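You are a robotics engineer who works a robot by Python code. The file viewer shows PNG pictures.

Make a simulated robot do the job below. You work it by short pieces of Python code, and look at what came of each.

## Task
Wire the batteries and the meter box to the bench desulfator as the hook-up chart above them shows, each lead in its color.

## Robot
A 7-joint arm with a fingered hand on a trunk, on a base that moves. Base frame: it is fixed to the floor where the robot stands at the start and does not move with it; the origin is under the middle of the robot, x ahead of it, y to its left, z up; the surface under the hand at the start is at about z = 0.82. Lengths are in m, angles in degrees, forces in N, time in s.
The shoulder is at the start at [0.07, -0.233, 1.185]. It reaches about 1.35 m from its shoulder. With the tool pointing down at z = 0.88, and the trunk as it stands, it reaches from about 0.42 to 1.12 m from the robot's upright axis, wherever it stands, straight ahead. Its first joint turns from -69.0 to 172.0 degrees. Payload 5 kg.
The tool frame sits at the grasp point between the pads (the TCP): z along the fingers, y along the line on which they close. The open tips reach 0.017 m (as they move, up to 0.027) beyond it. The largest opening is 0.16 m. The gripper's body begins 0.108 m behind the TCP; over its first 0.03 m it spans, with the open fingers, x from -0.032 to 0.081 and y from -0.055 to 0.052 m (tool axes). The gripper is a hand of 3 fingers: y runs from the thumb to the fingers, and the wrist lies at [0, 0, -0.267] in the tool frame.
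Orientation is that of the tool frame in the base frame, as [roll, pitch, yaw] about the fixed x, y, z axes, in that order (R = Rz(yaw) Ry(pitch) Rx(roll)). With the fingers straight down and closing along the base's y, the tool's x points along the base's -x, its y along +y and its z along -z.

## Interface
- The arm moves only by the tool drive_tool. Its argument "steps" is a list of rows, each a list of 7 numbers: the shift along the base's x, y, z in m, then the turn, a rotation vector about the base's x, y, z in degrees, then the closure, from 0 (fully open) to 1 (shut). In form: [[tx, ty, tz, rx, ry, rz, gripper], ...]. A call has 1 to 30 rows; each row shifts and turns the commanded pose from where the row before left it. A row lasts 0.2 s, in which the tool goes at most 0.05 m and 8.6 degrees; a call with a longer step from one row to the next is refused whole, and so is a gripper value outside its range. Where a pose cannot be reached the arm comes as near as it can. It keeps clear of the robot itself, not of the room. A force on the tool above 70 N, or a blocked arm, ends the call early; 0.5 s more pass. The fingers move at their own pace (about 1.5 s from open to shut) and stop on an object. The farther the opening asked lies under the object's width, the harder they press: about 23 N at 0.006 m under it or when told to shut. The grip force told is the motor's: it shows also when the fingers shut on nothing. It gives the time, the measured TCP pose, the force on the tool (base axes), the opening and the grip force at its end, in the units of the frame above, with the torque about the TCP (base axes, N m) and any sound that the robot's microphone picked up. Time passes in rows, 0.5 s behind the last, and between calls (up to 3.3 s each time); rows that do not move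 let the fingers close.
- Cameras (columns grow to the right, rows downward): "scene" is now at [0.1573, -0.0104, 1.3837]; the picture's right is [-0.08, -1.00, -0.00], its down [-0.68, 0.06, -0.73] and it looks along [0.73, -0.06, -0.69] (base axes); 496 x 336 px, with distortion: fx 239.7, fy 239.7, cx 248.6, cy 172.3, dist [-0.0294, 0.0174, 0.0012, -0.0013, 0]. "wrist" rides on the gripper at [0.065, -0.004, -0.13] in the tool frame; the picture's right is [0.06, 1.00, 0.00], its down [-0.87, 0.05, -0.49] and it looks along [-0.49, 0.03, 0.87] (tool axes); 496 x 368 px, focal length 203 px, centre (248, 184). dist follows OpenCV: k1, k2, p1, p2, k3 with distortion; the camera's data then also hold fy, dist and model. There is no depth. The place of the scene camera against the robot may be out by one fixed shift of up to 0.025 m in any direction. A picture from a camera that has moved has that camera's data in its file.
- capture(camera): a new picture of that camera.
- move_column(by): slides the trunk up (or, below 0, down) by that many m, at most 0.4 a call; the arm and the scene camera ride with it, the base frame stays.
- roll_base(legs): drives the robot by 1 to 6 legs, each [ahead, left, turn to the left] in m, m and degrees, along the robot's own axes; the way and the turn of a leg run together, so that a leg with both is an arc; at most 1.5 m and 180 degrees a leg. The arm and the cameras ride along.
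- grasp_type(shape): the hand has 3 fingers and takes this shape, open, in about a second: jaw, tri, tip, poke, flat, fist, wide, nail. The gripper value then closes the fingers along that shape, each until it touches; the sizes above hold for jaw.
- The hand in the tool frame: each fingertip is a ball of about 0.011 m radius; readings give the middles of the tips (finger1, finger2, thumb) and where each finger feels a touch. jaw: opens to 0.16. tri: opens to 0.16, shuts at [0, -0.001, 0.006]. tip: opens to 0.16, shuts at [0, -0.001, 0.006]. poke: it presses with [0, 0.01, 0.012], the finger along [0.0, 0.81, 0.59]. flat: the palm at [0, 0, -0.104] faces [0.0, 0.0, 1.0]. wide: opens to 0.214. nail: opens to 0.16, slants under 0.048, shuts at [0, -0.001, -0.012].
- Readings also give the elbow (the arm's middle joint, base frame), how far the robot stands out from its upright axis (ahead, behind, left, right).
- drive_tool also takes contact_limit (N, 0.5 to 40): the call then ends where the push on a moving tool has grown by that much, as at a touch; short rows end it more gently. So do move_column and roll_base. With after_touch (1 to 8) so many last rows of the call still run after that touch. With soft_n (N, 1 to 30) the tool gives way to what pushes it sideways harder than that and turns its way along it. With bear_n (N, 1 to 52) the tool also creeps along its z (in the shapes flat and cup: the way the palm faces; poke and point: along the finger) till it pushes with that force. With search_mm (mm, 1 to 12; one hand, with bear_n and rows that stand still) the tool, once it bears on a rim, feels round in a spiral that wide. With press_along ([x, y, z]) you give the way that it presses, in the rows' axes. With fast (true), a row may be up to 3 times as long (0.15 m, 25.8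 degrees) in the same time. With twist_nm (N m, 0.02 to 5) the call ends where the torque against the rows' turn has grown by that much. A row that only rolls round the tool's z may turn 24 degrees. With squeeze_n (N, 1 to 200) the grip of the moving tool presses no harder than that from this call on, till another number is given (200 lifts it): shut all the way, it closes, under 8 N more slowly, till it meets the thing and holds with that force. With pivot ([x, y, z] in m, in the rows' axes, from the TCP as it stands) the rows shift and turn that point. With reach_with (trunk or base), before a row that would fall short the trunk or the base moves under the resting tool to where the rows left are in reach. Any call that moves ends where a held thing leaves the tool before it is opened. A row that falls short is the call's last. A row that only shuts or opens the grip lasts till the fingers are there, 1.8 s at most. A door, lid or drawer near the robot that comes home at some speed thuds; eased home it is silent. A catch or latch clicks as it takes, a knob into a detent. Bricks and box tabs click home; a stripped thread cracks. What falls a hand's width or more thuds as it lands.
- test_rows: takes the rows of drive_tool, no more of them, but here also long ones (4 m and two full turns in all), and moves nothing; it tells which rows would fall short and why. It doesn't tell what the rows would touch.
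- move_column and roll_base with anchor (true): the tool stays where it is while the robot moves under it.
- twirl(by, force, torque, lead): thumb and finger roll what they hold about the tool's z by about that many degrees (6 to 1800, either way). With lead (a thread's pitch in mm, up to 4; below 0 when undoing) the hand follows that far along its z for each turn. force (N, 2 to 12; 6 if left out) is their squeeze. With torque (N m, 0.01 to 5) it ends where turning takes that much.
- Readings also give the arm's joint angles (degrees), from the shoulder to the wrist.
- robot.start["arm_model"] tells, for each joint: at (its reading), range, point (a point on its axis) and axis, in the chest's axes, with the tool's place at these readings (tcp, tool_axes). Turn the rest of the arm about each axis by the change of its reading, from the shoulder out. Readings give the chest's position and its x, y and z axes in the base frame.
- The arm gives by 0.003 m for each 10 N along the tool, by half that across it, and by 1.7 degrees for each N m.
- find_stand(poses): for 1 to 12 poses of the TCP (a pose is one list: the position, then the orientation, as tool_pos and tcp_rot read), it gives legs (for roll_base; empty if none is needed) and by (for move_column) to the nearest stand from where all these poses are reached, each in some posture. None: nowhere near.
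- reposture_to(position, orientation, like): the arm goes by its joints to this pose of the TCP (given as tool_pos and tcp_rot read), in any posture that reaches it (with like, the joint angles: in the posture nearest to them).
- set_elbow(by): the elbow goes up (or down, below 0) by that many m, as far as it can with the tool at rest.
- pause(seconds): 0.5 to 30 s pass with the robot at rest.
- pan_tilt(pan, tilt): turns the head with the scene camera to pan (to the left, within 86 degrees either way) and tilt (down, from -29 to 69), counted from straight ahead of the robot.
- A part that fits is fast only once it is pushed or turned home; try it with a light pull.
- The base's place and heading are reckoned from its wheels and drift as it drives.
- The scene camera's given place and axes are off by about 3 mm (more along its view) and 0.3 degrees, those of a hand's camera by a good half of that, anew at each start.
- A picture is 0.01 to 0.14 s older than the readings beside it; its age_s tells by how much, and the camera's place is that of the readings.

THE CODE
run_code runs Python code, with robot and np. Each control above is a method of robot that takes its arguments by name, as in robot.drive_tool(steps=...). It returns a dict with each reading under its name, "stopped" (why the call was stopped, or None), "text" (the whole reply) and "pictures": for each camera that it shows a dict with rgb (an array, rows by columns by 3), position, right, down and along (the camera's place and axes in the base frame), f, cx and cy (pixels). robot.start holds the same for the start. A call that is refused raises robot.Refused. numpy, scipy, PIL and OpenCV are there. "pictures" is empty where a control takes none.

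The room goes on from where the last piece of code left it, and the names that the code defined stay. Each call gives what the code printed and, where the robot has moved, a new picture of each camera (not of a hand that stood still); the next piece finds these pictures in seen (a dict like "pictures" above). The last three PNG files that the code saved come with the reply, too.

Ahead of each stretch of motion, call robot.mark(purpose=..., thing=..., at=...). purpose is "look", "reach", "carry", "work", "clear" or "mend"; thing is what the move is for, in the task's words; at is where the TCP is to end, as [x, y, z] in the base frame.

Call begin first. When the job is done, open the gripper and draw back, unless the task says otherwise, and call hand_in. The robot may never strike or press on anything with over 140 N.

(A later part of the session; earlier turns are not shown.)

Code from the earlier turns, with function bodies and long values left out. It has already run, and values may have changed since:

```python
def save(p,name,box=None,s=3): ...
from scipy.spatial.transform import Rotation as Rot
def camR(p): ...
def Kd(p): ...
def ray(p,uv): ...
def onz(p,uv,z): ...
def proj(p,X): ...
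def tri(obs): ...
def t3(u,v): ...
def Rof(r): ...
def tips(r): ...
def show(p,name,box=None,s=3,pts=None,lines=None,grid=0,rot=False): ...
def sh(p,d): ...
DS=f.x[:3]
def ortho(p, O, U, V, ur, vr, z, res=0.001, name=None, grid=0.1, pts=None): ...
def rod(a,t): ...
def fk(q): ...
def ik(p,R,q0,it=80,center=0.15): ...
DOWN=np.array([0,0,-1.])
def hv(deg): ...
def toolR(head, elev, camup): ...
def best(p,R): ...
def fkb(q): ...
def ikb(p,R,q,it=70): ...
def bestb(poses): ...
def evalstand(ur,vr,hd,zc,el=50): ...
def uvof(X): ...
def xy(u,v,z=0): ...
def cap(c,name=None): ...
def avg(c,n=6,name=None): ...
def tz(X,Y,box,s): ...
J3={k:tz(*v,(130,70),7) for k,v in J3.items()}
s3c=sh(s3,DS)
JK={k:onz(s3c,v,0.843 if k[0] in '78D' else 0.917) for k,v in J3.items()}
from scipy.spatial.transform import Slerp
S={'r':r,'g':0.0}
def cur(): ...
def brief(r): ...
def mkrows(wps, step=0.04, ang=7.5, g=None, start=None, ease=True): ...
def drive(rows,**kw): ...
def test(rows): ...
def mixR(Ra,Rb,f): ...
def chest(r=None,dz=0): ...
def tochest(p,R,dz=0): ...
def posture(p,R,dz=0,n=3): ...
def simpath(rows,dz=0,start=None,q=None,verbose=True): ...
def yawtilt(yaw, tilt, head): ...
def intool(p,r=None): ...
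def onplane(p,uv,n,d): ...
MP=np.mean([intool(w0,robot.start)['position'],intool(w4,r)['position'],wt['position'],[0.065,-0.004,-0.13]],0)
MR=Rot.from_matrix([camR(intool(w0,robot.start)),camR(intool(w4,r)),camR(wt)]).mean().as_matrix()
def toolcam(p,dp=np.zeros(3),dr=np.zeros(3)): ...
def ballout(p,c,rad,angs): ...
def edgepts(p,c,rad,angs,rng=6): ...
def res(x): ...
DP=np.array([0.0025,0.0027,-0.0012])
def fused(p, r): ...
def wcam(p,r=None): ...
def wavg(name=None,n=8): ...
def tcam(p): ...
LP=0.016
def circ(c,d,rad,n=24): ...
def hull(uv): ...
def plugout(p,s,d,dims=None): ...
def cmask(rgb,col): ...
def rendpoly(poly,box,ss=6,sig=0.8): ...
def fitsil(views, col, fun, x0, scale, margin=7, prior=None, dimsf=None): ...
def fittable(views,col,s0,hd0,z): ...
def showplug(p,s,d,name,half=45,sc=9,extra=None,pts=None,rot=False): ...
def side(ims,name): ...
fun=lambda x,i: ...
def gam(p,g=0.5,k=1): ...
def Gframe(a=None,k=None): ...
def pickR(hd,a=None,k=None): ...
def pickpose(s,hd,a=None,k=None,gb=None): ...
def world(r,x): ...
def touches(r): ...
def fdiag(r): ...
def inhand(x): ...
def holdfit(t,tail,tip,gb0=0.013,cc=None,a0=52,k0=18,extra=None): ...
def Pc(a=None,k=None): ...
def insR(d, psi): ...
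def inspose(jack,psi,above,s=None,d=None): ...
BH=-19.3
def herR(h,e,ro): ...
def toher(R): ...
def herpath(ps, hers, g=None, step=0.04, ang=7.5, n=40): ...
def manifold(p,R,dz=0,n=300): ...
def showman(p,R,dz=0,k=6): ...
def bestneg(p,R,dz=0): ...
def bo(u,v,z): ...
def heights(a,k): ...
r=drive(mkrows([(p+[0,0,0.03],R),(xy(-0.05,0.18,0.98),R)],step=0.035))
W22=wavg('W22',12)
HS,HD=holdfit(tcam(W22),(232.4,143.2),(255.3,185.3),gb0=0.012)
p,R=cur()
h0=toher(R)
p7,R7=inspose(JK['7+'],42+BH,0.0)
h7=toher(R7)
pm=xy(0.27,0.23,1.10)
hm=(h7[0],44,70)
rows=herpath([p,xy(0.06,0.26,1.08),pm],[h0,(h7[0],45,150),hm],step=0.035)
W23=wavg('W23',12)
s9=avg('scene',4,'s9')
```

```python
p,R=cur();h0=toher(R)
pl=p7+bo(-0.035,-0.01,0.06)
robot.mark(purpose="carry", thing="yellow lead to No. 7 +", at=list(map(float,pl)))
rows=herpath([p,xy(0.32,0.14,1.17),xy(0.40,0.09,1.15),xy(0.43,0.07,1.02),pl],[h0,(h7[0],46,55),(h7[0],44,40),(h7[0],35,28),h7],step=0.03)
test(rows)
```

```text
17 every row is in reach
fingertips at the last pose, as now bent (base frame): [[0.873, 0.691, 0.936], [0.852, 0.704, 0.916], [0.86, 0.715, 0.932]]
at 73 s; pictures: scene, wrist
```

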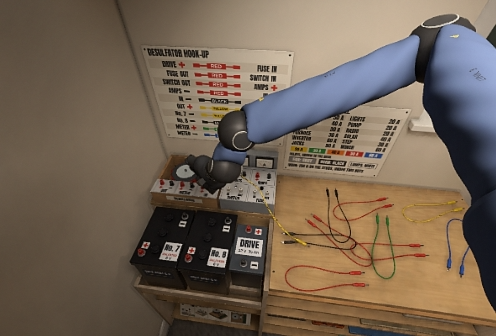

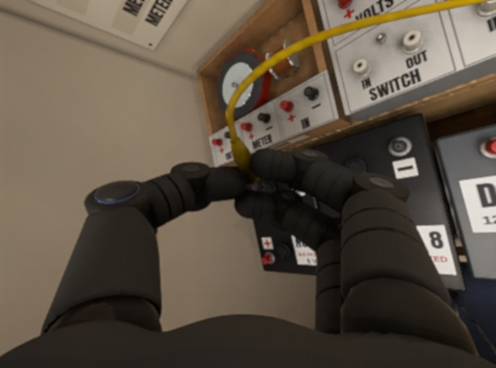

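```python
def predcam(p,R):
    q=dict(W23);q['position']=p+R@(MP+DP);q['right'],q['down'],q['along']=(R@MR).T;return q
def hro(psi,ahead,right,up): return ahead*hv(psi)+right*hv(psi-90)+[0,0,up]
pl=p7+hro(h7[0],0.015,0.05,0.05);print(proj(predcam(pl,R7),JK['7+']),uvof(pl))
robot.mark(purpose="carry", thing="yellow lead to No. 7 +", at=list(map(float,pl)))
rows=herpath([p,xy(0.32,0.14,1.17),xy(0.40,0.09,1.15),xy(0.44,0.10,1.02),pl],[h0,(h7[0],46,55),(h7[0],44,40),(h7[0],35,28),h7],step=0.03)
drive(rows)
W24=wavg('W24',12);s9=avg('scene',4,'s9')
show(sh(s9,DS),'a.png',(130,170,330,300),6)
show(gam(W24,.7),'b.png',(170,110,330,290),6,grid=10,pts=[JK['7+']],lines=list(plugout(tcam(W24),HS,HD)))
```

```text
[223.9779 236.1613] [0.4679 0.1139 0.912 ]
pos [0.9269, 0.6983, 0.9133] rot [-145.3, -53.7, -17.7] F [0.5, 0.8, -0.6] M [-0.02, 0.03, -0.02] open 0.0001 gf 8.9 q [88.9, -8.8, -139.7, 104.9, -29.3, -73.0, -81.3] STOP: None
    fingertips: [[0.0152, 0.0118, -0.0113], [-0.0148, 0.0017, -0.014], [-0.0009, -0.0112, -0.0122]]
    touch: [[0.011, 0.0045, -0.0022], -, [0.0036, -0.0033, -0.0054]]
    joints allow a turn about the tool's z of: [360.0, -110.0]
noise 0.6021138655280324
at 77 s; pictures: scene, wrist, a.png, b.png
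```

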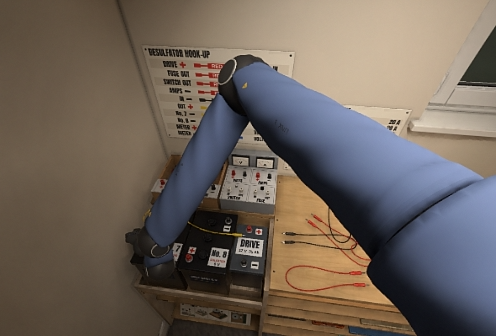

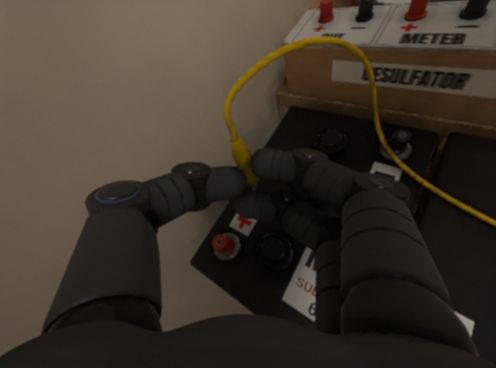

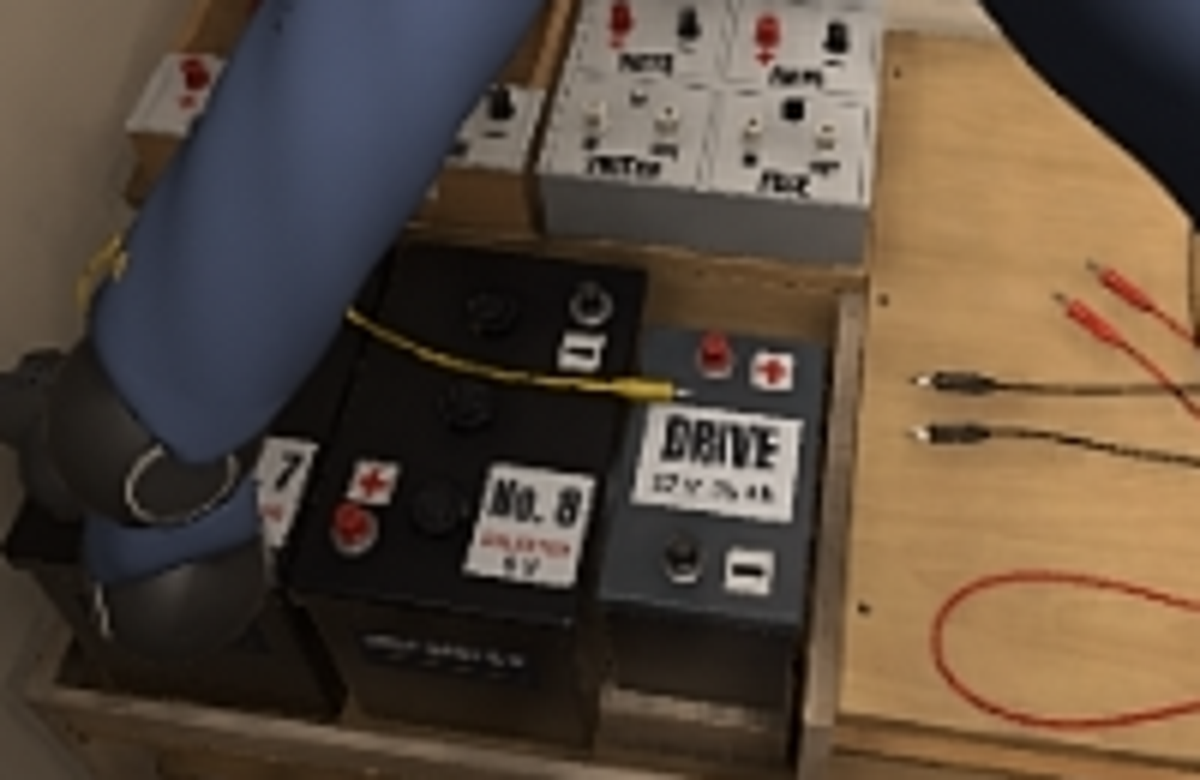

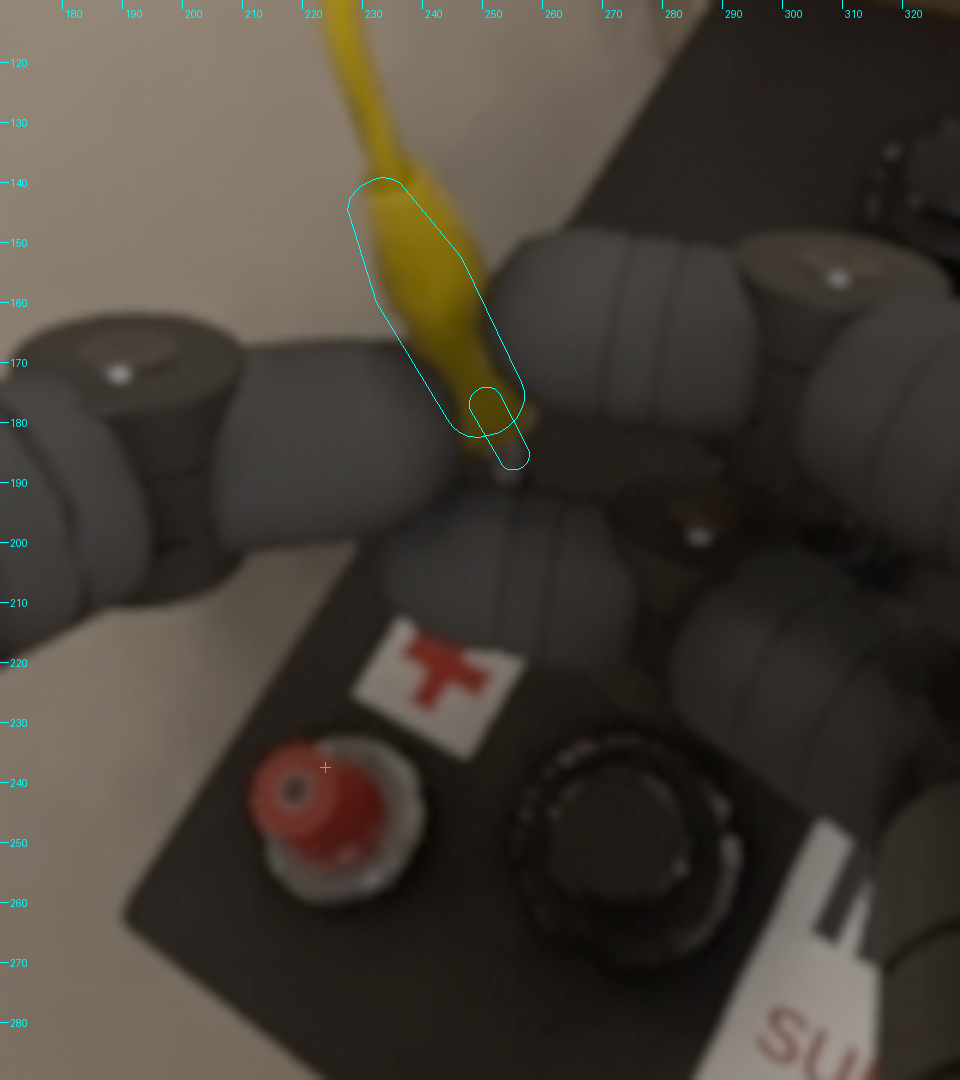

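```python
side([show(gam(W23,.6),None,(250,240,290,280),12,grid=5),show(gam(W24,.6),None,(205,225,245,265),12,grid=5),show(gam(W24,.5),None,(225,130,275,200),9,grid=5)],'a.png')
show(gam(W23,.8),'b.png',(200,20,430,170),6,grid=10)
show(gam(W24,.6),'c.png',(290,0,496,170),6,grid=10)
```

```text
at 77 s; pictures: a.png, b.png, c.png
```

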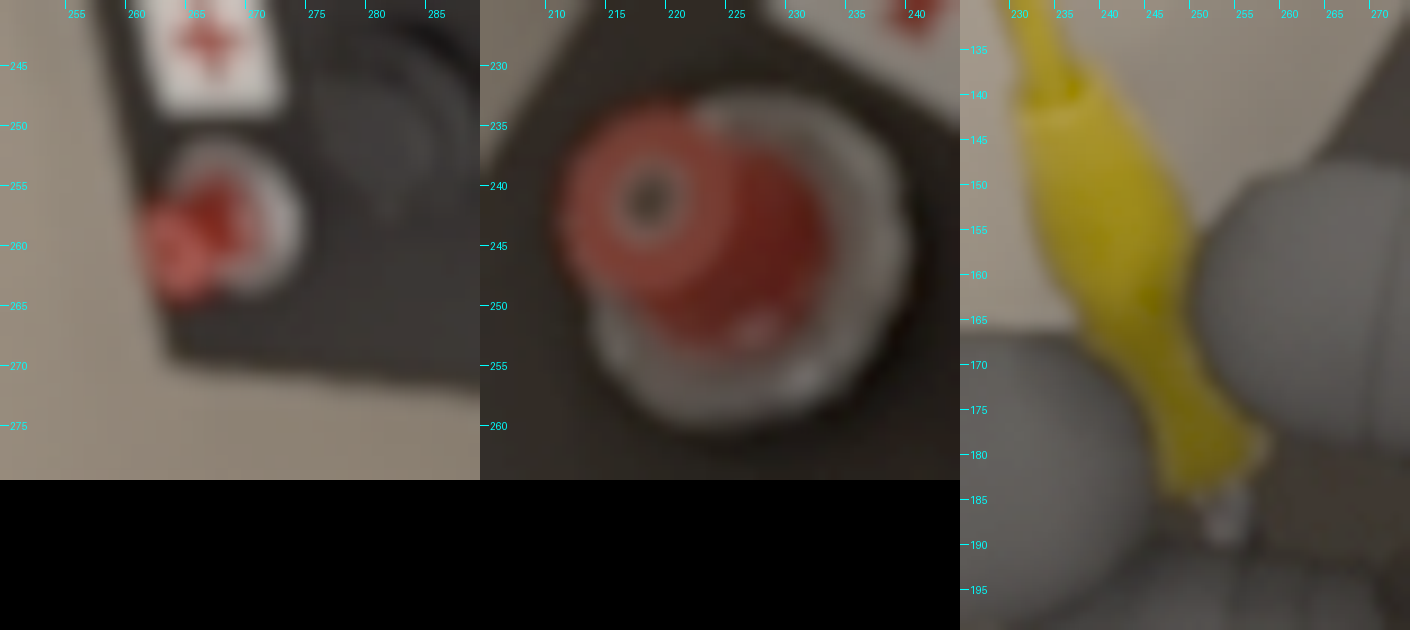

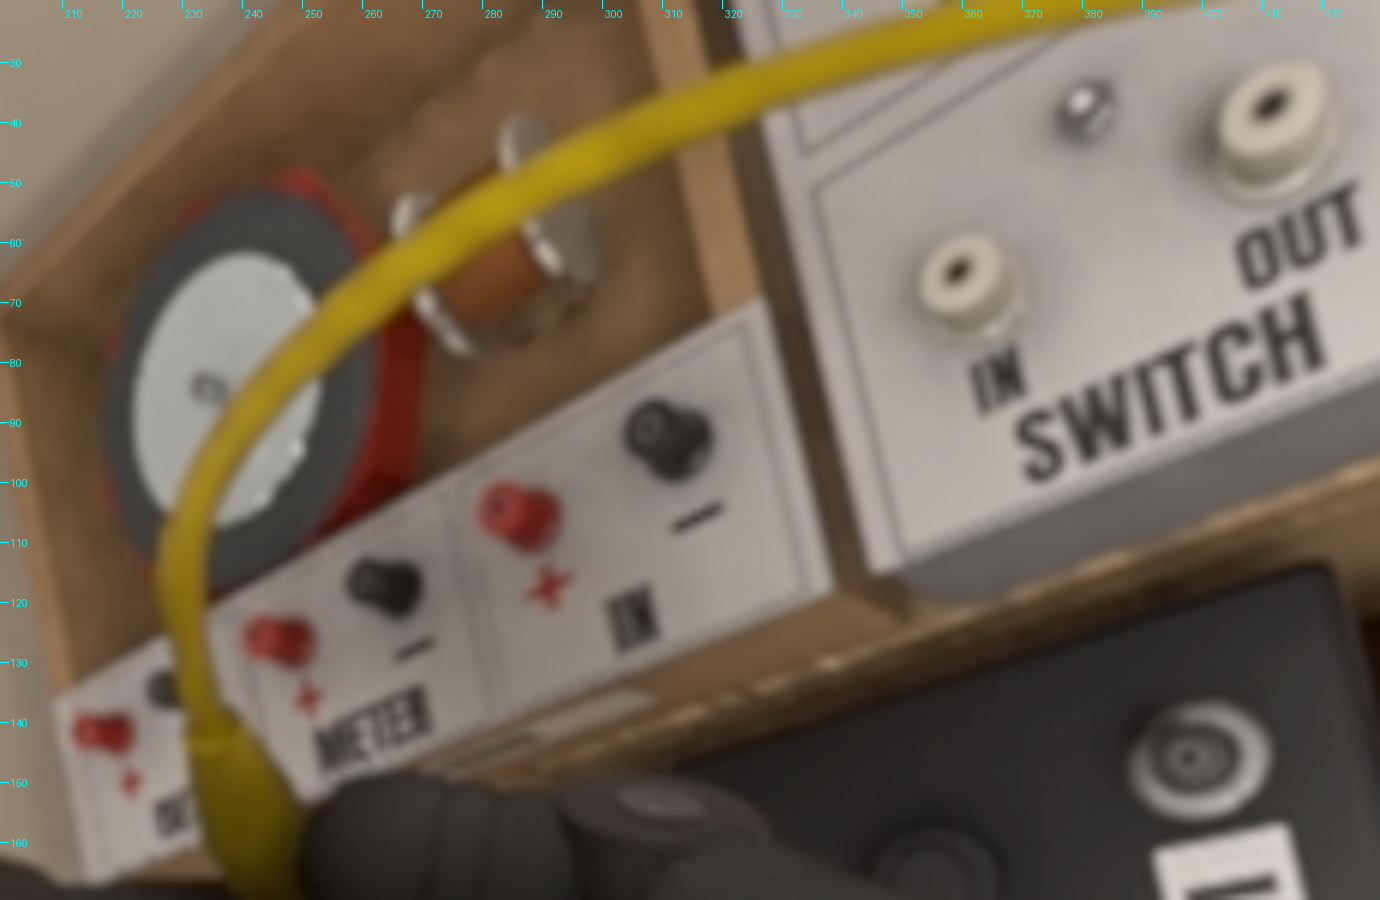

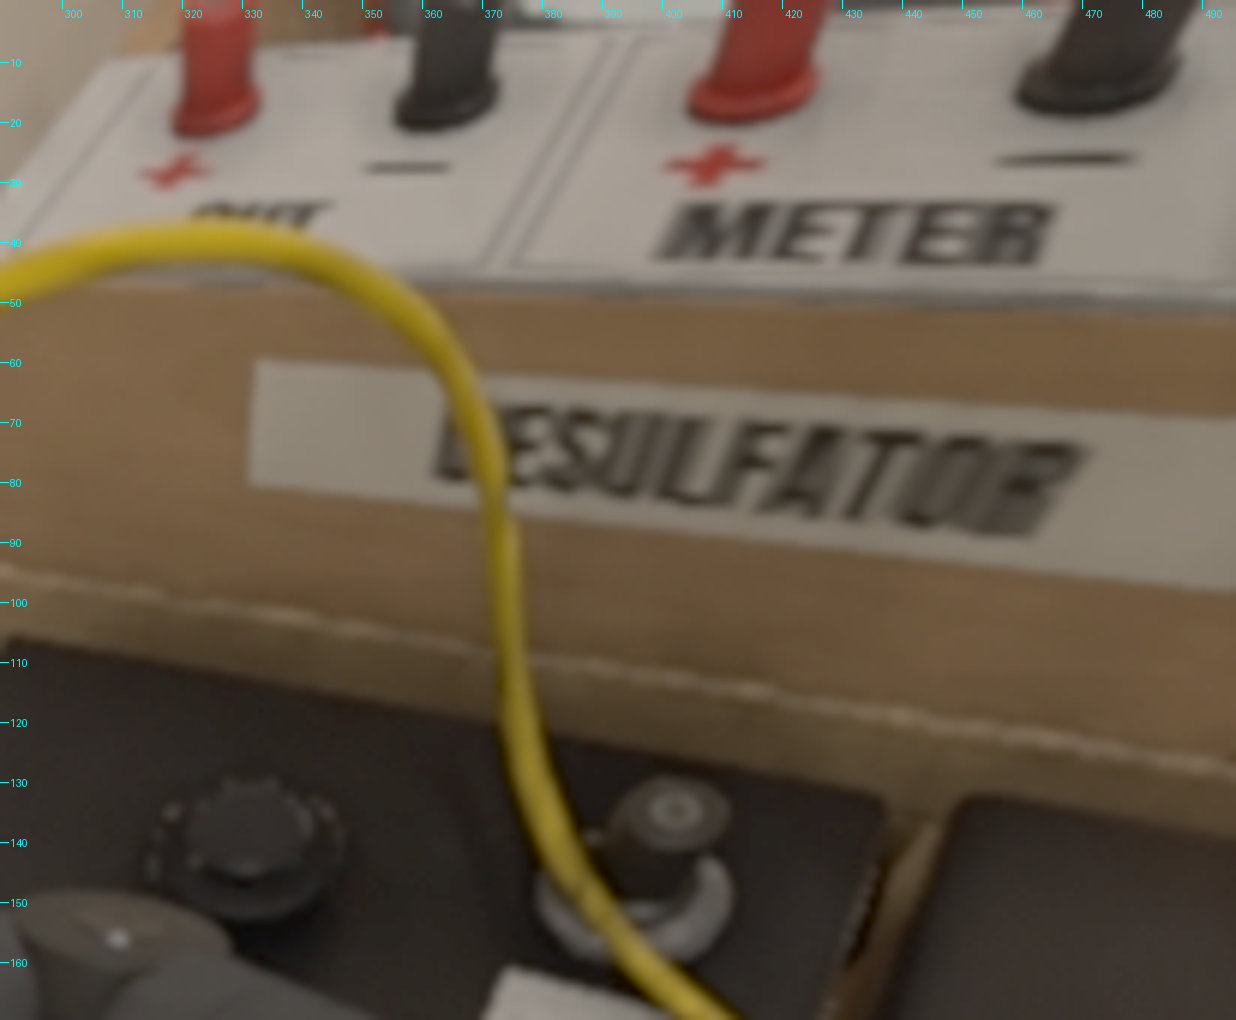

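```python
OB={k:[] for k in JK}
OB['7+']+=[(W23,(263.7,260.7)),(W24,(218.6,241.2))]
OB['7-']+=[(W24,(402.3,134.6))]
for k,uv in {'SWI':(359.3,64.8),'SWO':(411.3,37),'IN-':(307.7,91),'IN+':(282.5,104.3),'MET-':(261,116.5),'MET+':(243.3,125.7),'OUT+':(214,141.5),'8-':(397.7,145.7)}.items():OB[k].append((W23,uv))
print('7+',tri(OB['7+']),'washer',tri([(W23,(268.7,257.5)),(W24,(226.8,246.3))]))
for k in OB:
    if OB[k]:
        X,e=tri(OB[k]+[(s3c,J3[k])]);print(k,X,uvof(X),e,'onz',uvof(onz(*OB[k][-1],JK[k][2])))
print('base OUT+',tri([(W23,(219.5,142)),(W24,(325.5,17.5))]),'MET+',tri([(W23,(249,127)),(W24,(415,14.5))]),'MET-',tri([(W23,(266.7,117.8)),(W24,(472.5,12.5))]))
HS,HD=holdfit(tcam(W24),(235,138.3),(254.3,188.8),gb0=0.0115)
```

```text
7+ (array([0.8893, 0.7364, 0.85  ]), [array([0.1, 0.1]), array([-0.1, -0.3])]) washer (array([0.8892, 0.7357, 0.8304]), [array([0.2, 0.2]), array([-0.2, -0.6])])
OUT+ [1.1608 0.6496 0.9208] [0.4996 0.3509 0.9208] [array([-0.1,  0. ]), array([0.1, 0.1])] onz [0.5034 0.3525 0.917 ]
MET+ [1.1308 0.565  0.9208] [0.4098 0.3506 0.9208] [array([-0.1,  0. ]), array([0., 0.])] onz [0.4127 0.3523 0.917 ]
MET- [1.116  0.5243 0.9201] [0.3665 0.3501 0.9201] [array([ 0.2, -0.1]), array([-0.1, -0. ])] onz [0.3689 0.3516 0.917 ]
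IN+ [1.1019 0.4809 0.9198] [0.3209 0.3511 0.9198] [array([ 0.6, -0.3]), array([-0.3, -0.1])] onz [0.3235 0.3524 0.917 ]
IN- [1.0868 0.4395 0.92  ] [0.2768 0.3505 0.92  ] [array([ 0.9, -0.5]), array([-0.4, -0.1])] onz [0.2794 0.3518 0.917 ]
SWI [1.0625 0.3761 0.9201] [0.209  0.3485 0.9201] [array([ 0.6, -0.5]), array([-0.2,  0. ])] onz [0.2101 0.3498 0.917 ]
SWO [1.046  0.3275 0.9192] [0.1576 0.3491 0.9192] [array([ 1.2, -1.1]), array([-0.3,  0.1])] onz [0.1586 0.3496 0.917 ]
7- [1.0273 0.5721 0.842 ] [0.3823 0.2506 0.842 ] [array([ 0.6, -0.9]), array([-0.1,  0.3])] onz [0.3825 0.2483 0.843 ]
8- [0.9611 0.3987 0.8506] [0.1968 0.2453 0.8506] [array([ 1.2, -0.6]), array([-0.5,  0. ])] onz [0.1988 0.2456 0.843 ]
7+ [0.8892 0.7342 0.8505] [0.4897 0.0666 0.8505] [array([ 0.6, -0.1]), array([1.7, 0.1]), array([-1.2, -0.3])] onz [0.4953 0.0657 0.843 ]
base OUT+ (array([1.1657, 0.6551, 0.8979]), [array([ 0.2, -0. ]), array([-0.2, -0.3])]) MET+ (array([1.1347, 0.5688, 0.8974]), [array([0.2, 0. ]), array([-0.2, -0.3])]) MET- (array([1.1205, 0.5273, 0.8967]), [array([0., 0.]), array([-0. , -0.1])])
hold [ 0.008   0.0006 -0.0042 67.9729 18.635   0.0111] res [ 0.5  1.   0.2 -0.2 -0.2  0.1 -0.4  0.2] tip [-0.0158  0.0086  0.006 ]
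at 77 s; pictures: none, as the robot has not moved
```

```python
JK['7+']=np.array([0.8893,0.7364,0.850])
def tippose(jack,R,above,s=None,d=None):
    s=HS if s is None else s;d=HD if d is None else d
    return np.array(jack)+[0,0,above]-R@(s+LP*d)
R7=herR(46+BH,25,19);print('plug dir',R7@HD)
ph=tippose(JK['7+'],R7,0.006)
robot.mark(purpose="carry", thing="yellow lead to No. 7 +", at=list(map(float,ph)))
rows=mkrows([(ph+[0,0,0.02],R7),(ph,R7)],step=0.02,start=(W24['tp'],W24['tR']));test(rows)
drive(rows)
W25=wavg('W25',16);print(W25['tp']-ph)
def jackout(j,r=0.007): return [np.vstack([c,c[:1]]) for c in(circ(j,DOWN,r),circ(j,DOWN,0.002),circ(j-[0,0,.02],DOWN,0.0135))]
show(gam(W25,.5),'a.png',(210,130,300,220),11,grid=5,lines=jackout(JK['7+'])+list(plugout(tcam(W25),HS,HD)))
show(gam(W25,.5),'b.png',(225,165,280,215),16,grid=5)
```

```text
plug dir [-0.049  -0.018  -0.9986]
6 every row is in reach
fingertips at the last pose, as now bent (base frame): [[0.89, 0.723, 0.887], [0.869, 0.734, 0.866], [0.875, 0.745, 0.882]]
pos [0.8876, 0.7407, 0.8745] rot [-144.8, -58.7, -12.8] F [0.2, 1.3, -0.3] M [0.0, -0.01, -0.02] open 0.0001 gf 9.3 q [84.9, -14.0, -146.2, 101.5, -10.4, -78.1, -98.4] STOP: None
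    fingertips: [[0.0152, 0.0118, -0.0113], [-0.0151, 0.0029, -0.0139], [-0.0009, -0.0112, -0.0122]]
    touch: [[0.0101, 0.0049, -0.0024], -, [0.0048, -0.0036, -0.0052]]
    joints allow a turn about the tool's z of: [360.0, -70.0]
[-0.0009 -0.0002 -0.0003]
at 79 s; pictures: scene, wrist, a.png, b.png
```

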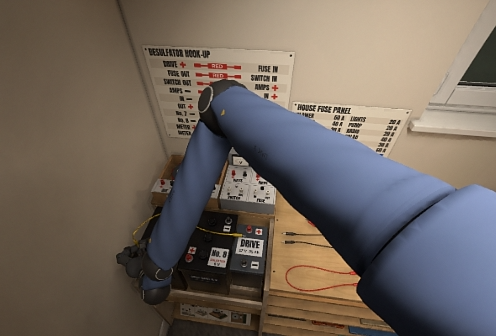

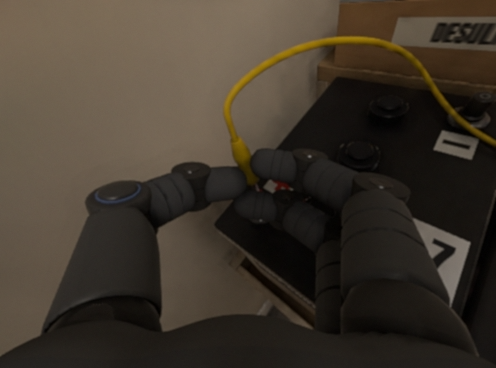

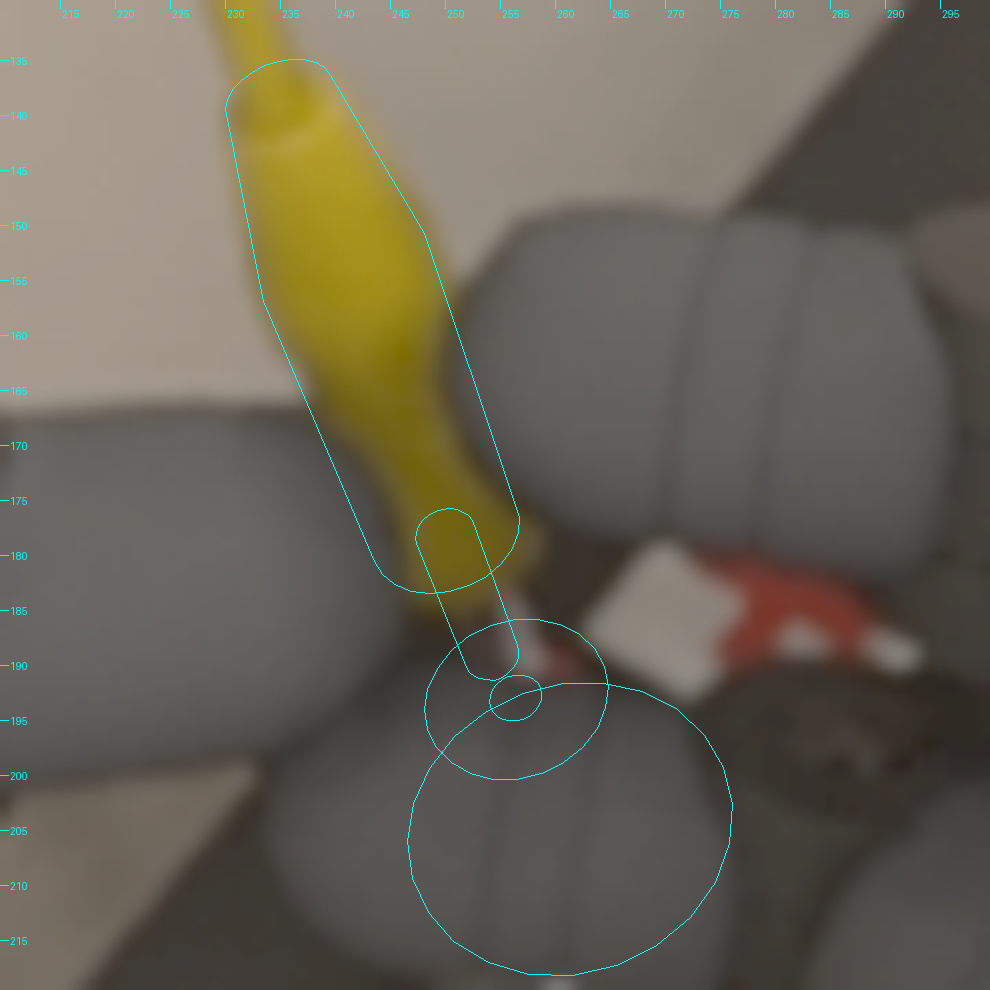

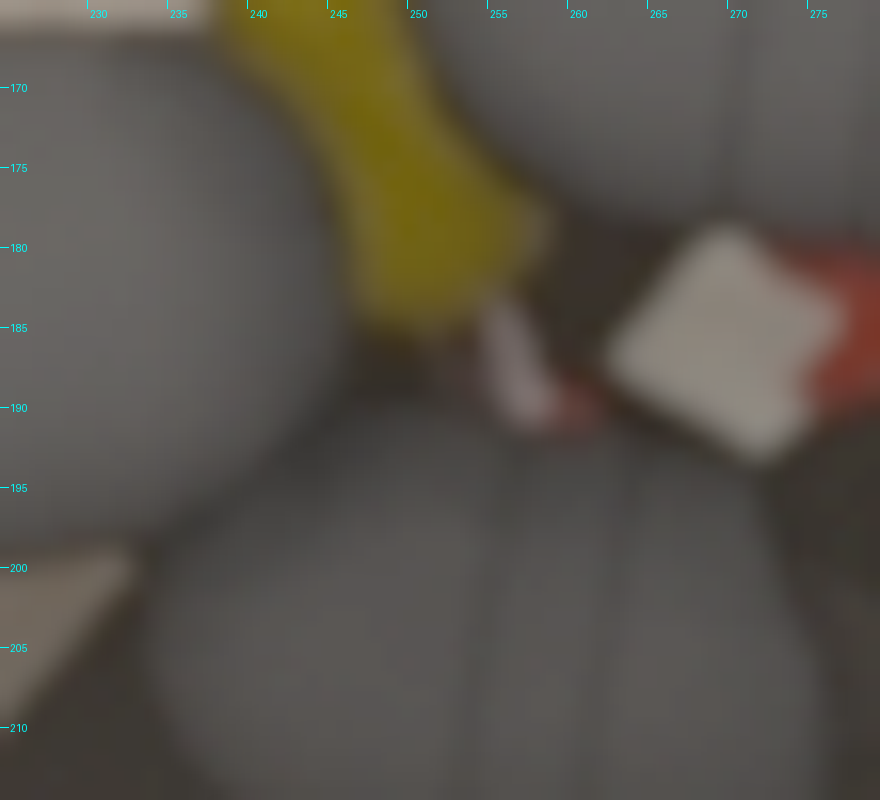

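```python
for a,b in[((228.3,225),(262.5,187)),((247.5,236.3),(272,193.7)),((236.5,212.5),(270,178.5)),((402.3,134.6),(484,99))]:
    print(tri([(W24,a),(W25,b)]),proj(W25,onz(W24,a,0.825))-b)
print(tri([(W23,(262.7,249)),(W24,(228.3,225))]))
HS,HD=holdfit(tcam(W25),(235.2,138.2),(256.3,190.3),gb0=0.0115,extra=(252,179.2))
tipw=W25['tp']+W25['tR']@(HS+LP*HD);print(tipw,tipw-JK['7+'],W25['tR']@HD)
```

```text
(array([0.9142, 0.7456, 0.8184]), [array([0.3, 0.2]), array([-0.3, -0.2])]) [ 0.6351 -2.084 ]
(array([0.9065, 0.7268, 0.8177]), [array([-5.5, -2.1]), array([6.2, 3.1])]) [14.6279  3.6118]
(array([0.9359, 0.7466, 0.8026]), [array([0.3, 0.2]), array([-0.3, -0.2])]) [ 3.3321 -5.7305]
(array([1.0327, 0.569 , 0.8337]), [array([0.9, 0.5]), array([-1.1, -0.5])]) [-5.6634  2.1307]
(array([0.9123, 0.741 , 0.8302]), [array([0.4, 0.2]), array([-0.4, -0.9])])
hold [ 0.0082  0.0012 -0.0041 70.9453 20.3717  0.012 ] res [ 0.8  2.   0.3  0.3 -0.3  0.2 -0.1  0.4 -0.8 -0.3] tip [-0.0166  0.0104  0.005 ]
[0.8876 0.7344 0.8549] [-0.0017 -0.002   0.0049] [-0.0857 -0.0631 -0.9943]
at 79 s; pictures: none, as the robot has not moved
```

```python
psi=46+BH
robot.mark(purpose="work", thing="yellow plug into No. 7 +", at=list(map(float,ph-[0,0,0.022])))
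c=hro(psi,0.0016,-0.0021,0)
rows=[[*map(float,c),0,0,0,1.0]]+[[0,0,-0.002,0,0,0,1.0]]*7
r=drive(rows,contact_limit=3);fdiag(r)
W26=wavg('W26',12);print('tip',W26['tp']+W26['tR']@(HS+LP*HD)-JK['7+'])
show(gam(W26,.5),'a.png',(210,130,300,220),10,grid=5,lines=jackout(JK['7+'])[:2]+list(plugout(tcam(W26),HS,HD)))
```

```text
pos [0.888, 0.743, 0.8629] rot [-144.7, -58.5, -12.9] F [-0.4, -0.5, -0.6] M [0.02, 0.0, -0.02] open 0.0001 gf 13.0 q [80.5, -10.1, -146.6, 99.8, 13.4, -77.6, -124.5] STOP: stopped in row 8: the force on the tool changed by as much as was asked; the commanded pose now lies on the row's line, as far along as the tool got
    fingertips: [[0.0152, 0.0118, -0.0113], [-0.0148, 0.0021, -0.0138], [-0.0009, -0.0112, -0.0122]]
    touch: [[0.0107, 0.0046, -0.0017], -, [0.0039, -0.004, -0.0051]]
    joints allow a turn about the tool's z of: [360.0, -50.0]
    stopped in row 8: the force on the tool changed by as much as was asked; the commanded pose now lies on the row's line, as far along as the tool got
    f1 z 0.8771 ('touch rel', array([ 0.0033,  0.011 , -0.0058]), 'z 0.8714')
    f2 z 0.8555 
    th z 0.8707 ('touch rel', array([ 0.0103, -0.0042, -0.0011]), 'z 0.8696')
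tip [-0.0019  0.0007 -0.0063]
at 81 s; pictures: scene, wrist, a.png
```

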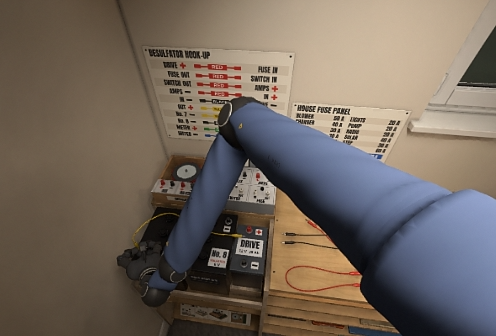

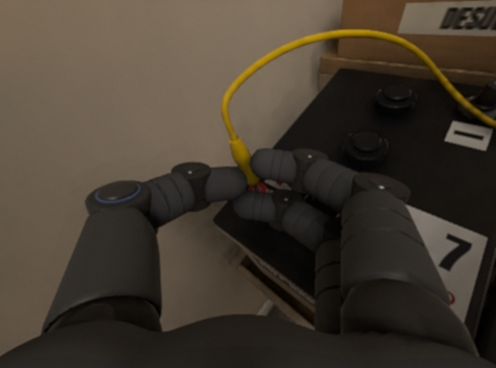

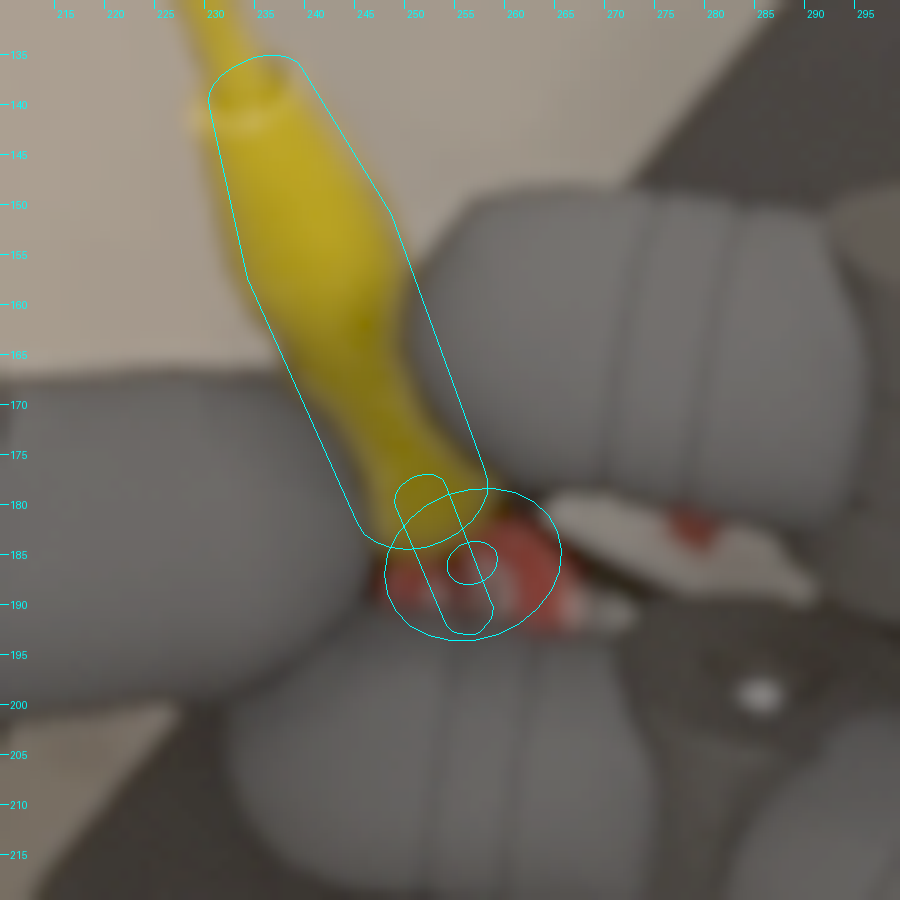

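```python
def pivrows(Ra,Rb,piv,shift,n,g=1.0):
    # turn from Ra to Rb about a tool point while that point shifts; relative rows
    o=[];sl=Slerp([0,1],Rot.from_matrix([Ra,Rb]))
    for i in range(n):
        A,B=sl(i/n),sl((i+1)/n);dp=np.array(shift)/n-(B.apply(piv)-A.apply(piv))
        o.append([*map(float,dp),*map(float,np.degrees((B*A.inv()).as_rotvec())),g])
    return o
R=W26['tR'];dw=R@HD;cp=HS-0.012*HD
rows=pivrows(R,R,cp,[0.028*dw[0]*.5,0.028*dw[1]*.5,-0.004],2)
r=drive(rows,contact_limit=10);fdiag(r)
if not r['stopped']:
    R2=herR(46+BH,38,21)
    rows=pivrows(R,R2,cp,[0.028*dw[0]*.5,0.028*dw[1]*.5,-0.002],6)
    r=drive(rows,contact_limit=10);fdiag(r)
W27=wavg('W27',12);print('pinch',W27['tp']+W27['tR']@cp-JK['7+'])
show(gam(W27,.5),'a.png',(210,130,300,220),10,grid=5,lines=jackout(JK['7+']-[0,0,.004])[:2]+list(plugout(tcam(W27),HS,HD)))
```

```text
pos [0.8879, 0.7417, 0.8623] rot [-144.7, -58.8, -13.0] F [-0.7, 2.3, 4.1] M [0.02, 0.02, 0.01] open 0.0001 gf 19.3 q [79.5, -9.2, -146.7, 99.5, 18.8, -77.4, -130.2] STOP: None
    fingertips: [[0.0152, 0.0118, -0.0113], [-0.0151, 0.0028, -0.0154], [-0.0009, -0.0112, -0.0122]]
    touch: [[0.0103, 0.0047, -0.0018], -, [0.0048, -0.0037, -0.0048]]
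    joints allow a turn about the tool's z of: [360.0, -50.0]
    f1 z 0.8765 ('touch rel', array([ 0.0031,  0.0109, -0.0061]), 'z 0.8705')
    f2 z 0.8551 
    th z 0.8700 ('touch rel', array([ 0.0111, -0.0045, -0.0005]), 'z 0.8695')
pos [0.8839, 0.7415, 0.8591] rot [-155.7, -47.6, -5.1] F [4.1, -1.2, 3.1] M [0.08, -0.14, 0.0] open 0.0001 gf 19.8 q [67.7, 5.9, -120.2, 101.7, -6.2, -69.6, -137.2] STOP: None
    fingertips: [[0.0152, 0.0118, -0.0113], [-0.0146, 0.0008, -0.0154], [-0.0009, -0.0112, -0.0122]]
    touch: [[0.0102, 0.0054, -0.0023], -, [0.0045, -0.0042, -0.0041]]
    joints allow a turn about the tool's z of: [240.0, -100.0]
    f1 z 0.8740 ('touch rel', array([ 0.0016,  0.0094, -0.0074]), 'z 0.8665')
    f2 z 0.8576 
    th z 0.8690 ('touch rel', array([ 0.0109, -0.004 , -0.0029]), 'z 0.8661')
pinch [-0.0018  0.001   0.0165]
at 84 s; pictures: scene, wrist, a.png
```

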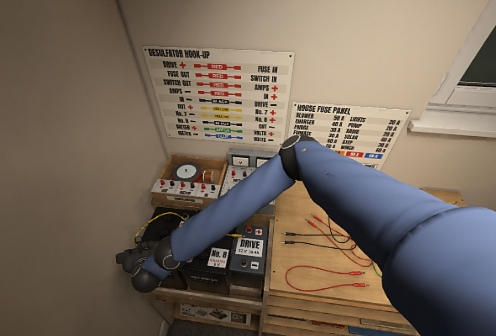

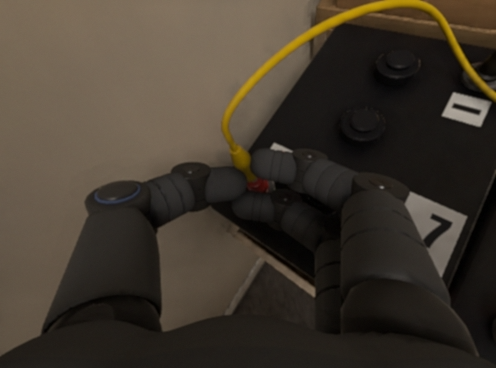

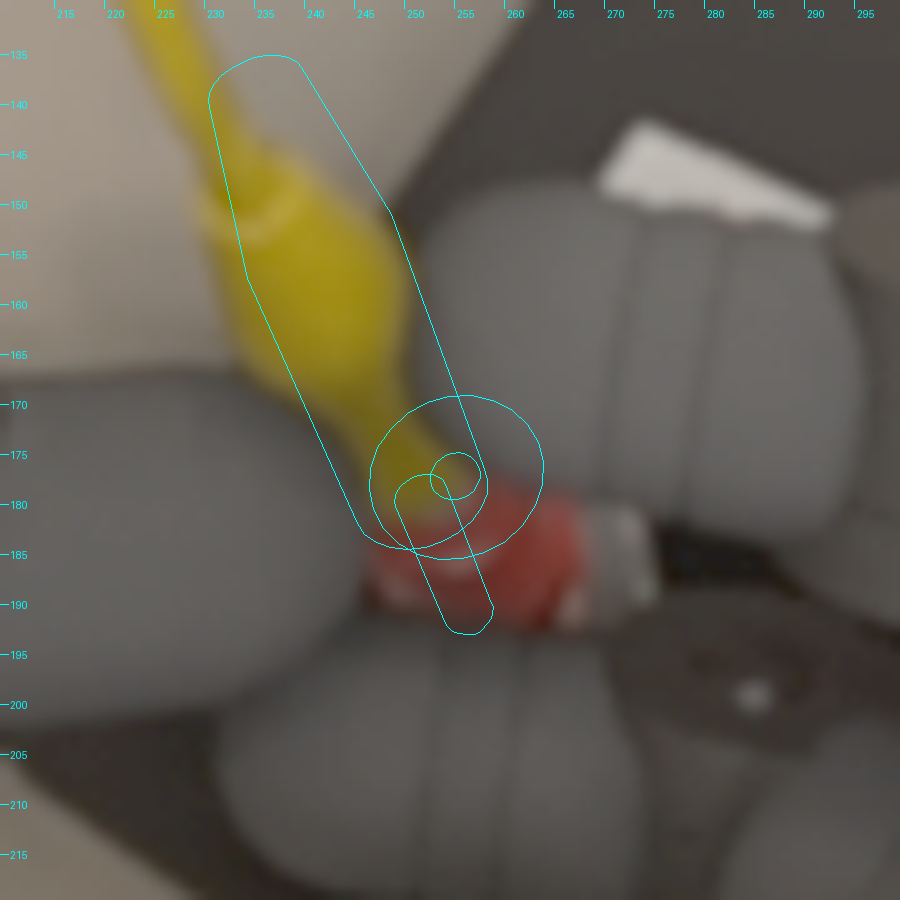

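```python
rows=[[0.001,-0.0003,-0.0015,0,0,0,1.0]]+[[0,0,-0.0015,0,0,0,1.0]]*11
r=drive(rows,contact_limit=13);fdiag(r)
W28=wavg('W28',12);print('pinch',W28['tp']+W28['tR']@cp-JK['7+'])
show(gam(W28,.5),'a.png',(210,130,300,220),10,grid=5,lines=jackout(JK['7+']-[0,0,.004])[:2])
```

```text
pos [0.8858, 0.741, 0.8502] rot [-155.1, -47.6, -5.5] F [1.2, -0.7, -0.2] M [0.05, 0.0, -0.02] open 0.0001 gf 20.1 q [68.2, 5.2, -121.8, 100.9, -4.8, -69.1, -136.7] STOP: stopped in row 10: the force on the tool changed by as much as was asked; the commanded pose now lies on the row's line, as far along as the tool got
    fingertips: [[0.0149, 0.0108, -0.0113], [-0.0146, 0.0008, -0.0154], [-0.0009, -0.0112, -0.0122]]
    touch: [[0.0115, 0.0042, -0.0032], -, [0.0039, -0.005, -0.0046]]
    joints allow a turn about the tool's z of: [240.0, -100.0]
    heard: snap
    stopped in row 10: the force on the tool changed by as much as was asked; the commanded pose now lies on the row's line, as far along as the tool got
    f1 z 0.8650 ('touch rel', array([ 0.002 ,  0.0093, -0.0056]), 'z 0.8595')
    f2 z 0.8486 
    th z 0.8602 ('touch rel', array([ 0.01  , -0.0034, -0.0029]), 'z 0.8573')
pinch [0.0001 0.0009 0.0082]
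at 86 s; pictures: scene, wrist, a.png
```

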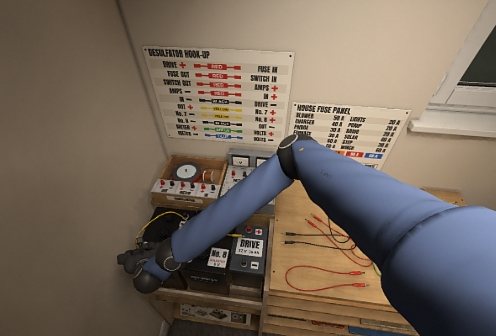

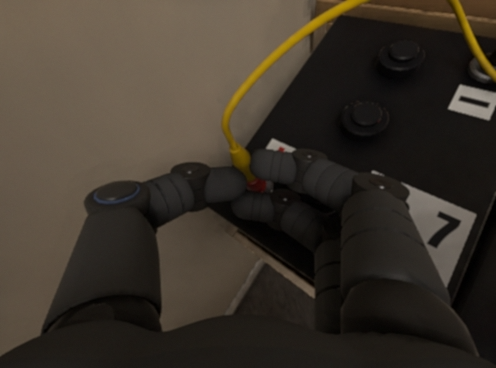

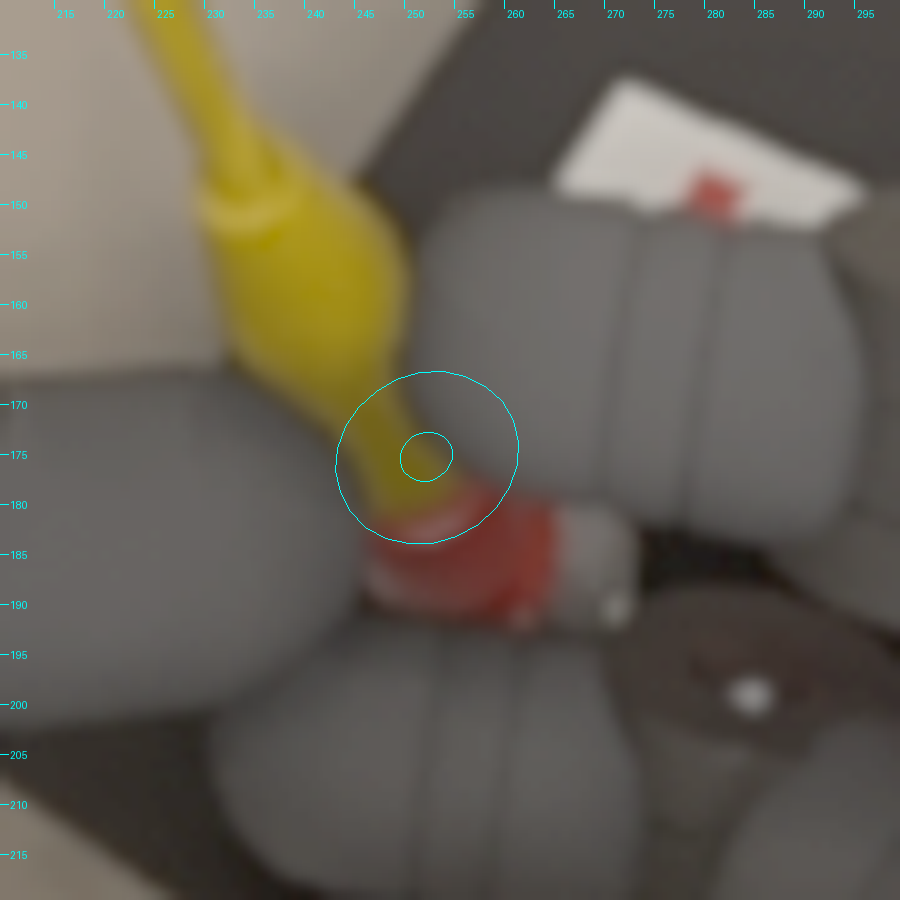

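```python
robot.mark(purpose="work", thing="light pull on the yellow plug in No. 7 +", at=[0.886,0.741,0.852])
r=drive([[0,0,0.0007,0,0,0,1.0]]*3+[[0,0,0,0,0,0,1.0]]*2,contact_limit=4)
p,R=cur();pr=p+hro(psi,-0.04,0.005,0.06)
robot.mark(purpose="clear", thing="yellow plug in No. 7 +", at=list(map(float,pr)))
rows=[[0,0,0,0,0,0,0.9]]
S['g']=0.9
rows+=mkrows([(p+hro(psi,-0.02,0,0.015),R),(pr,R)],step=0.02)
r=drive(rows)
W29=wavg('W29');s9=avg('scene',4,'s9')
side([show(gam(W29,.6),None,(150,60,350,260),4,grid=20),show(sh(s9,DS),None,(200,200,280,280),10,grid=10)],'a.png')
```

```text
pos [0.8854, 0.7393, 0.8502] rot [-155.0, -47.6, -5.5] F [-0.9, -1.3, -1.5] M [0.03, 0.01, -0.01] open 0.0001 gf 20.2 q [68.2, 5.2, -121.8, 101.0, -4.9, -69.2, -136.6] STOP: stopped in row 5: the force on the tool changed by as much as was asked; the commanded pose now lies on the row's line, as far along as the tool got
    mean force: [-0.24, -0.88, -3.39]
    fingertips: [[0.0144, 0.0117, -0.0107], [-0.0146, 0.0006, -0.0133], [-0.0009, -0.0112, -0.0122]]
    touch: [[0.0111, 0.0049, -0.0035], -, [0.0046, -0.0039, -0.0045]]
    joints allow a turn about the tool's z of: [240.0, -100.0]
    stopped in row 5: the force on the tool changed by as much as was asked; the commanded pose now lies on the row's line, as far along as the tool got
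pos [0.8511, 0.7182, 0.9099] rot [-155.2, -47.5, -5.4] F [0.3, 0.4, 0.1] M [0.01, -0.03, -0.02] open 0.0164 gf 0.1 q [67.8, 9.6, -116.2, 110.5, -11.1, -75.0, -136.4] STOP: None
    fingertips: [[0.0146, 0.0184, -0.012], [-0.0157, 0.0186, -0.0113], [-0.0001, -0.02, -0.0122]]
    joints allow a turn about the tool's z of: [270.0, -110.0]
noise 0.6020515061051114
at 91 s; pictures: scene, wrist, a.png
```

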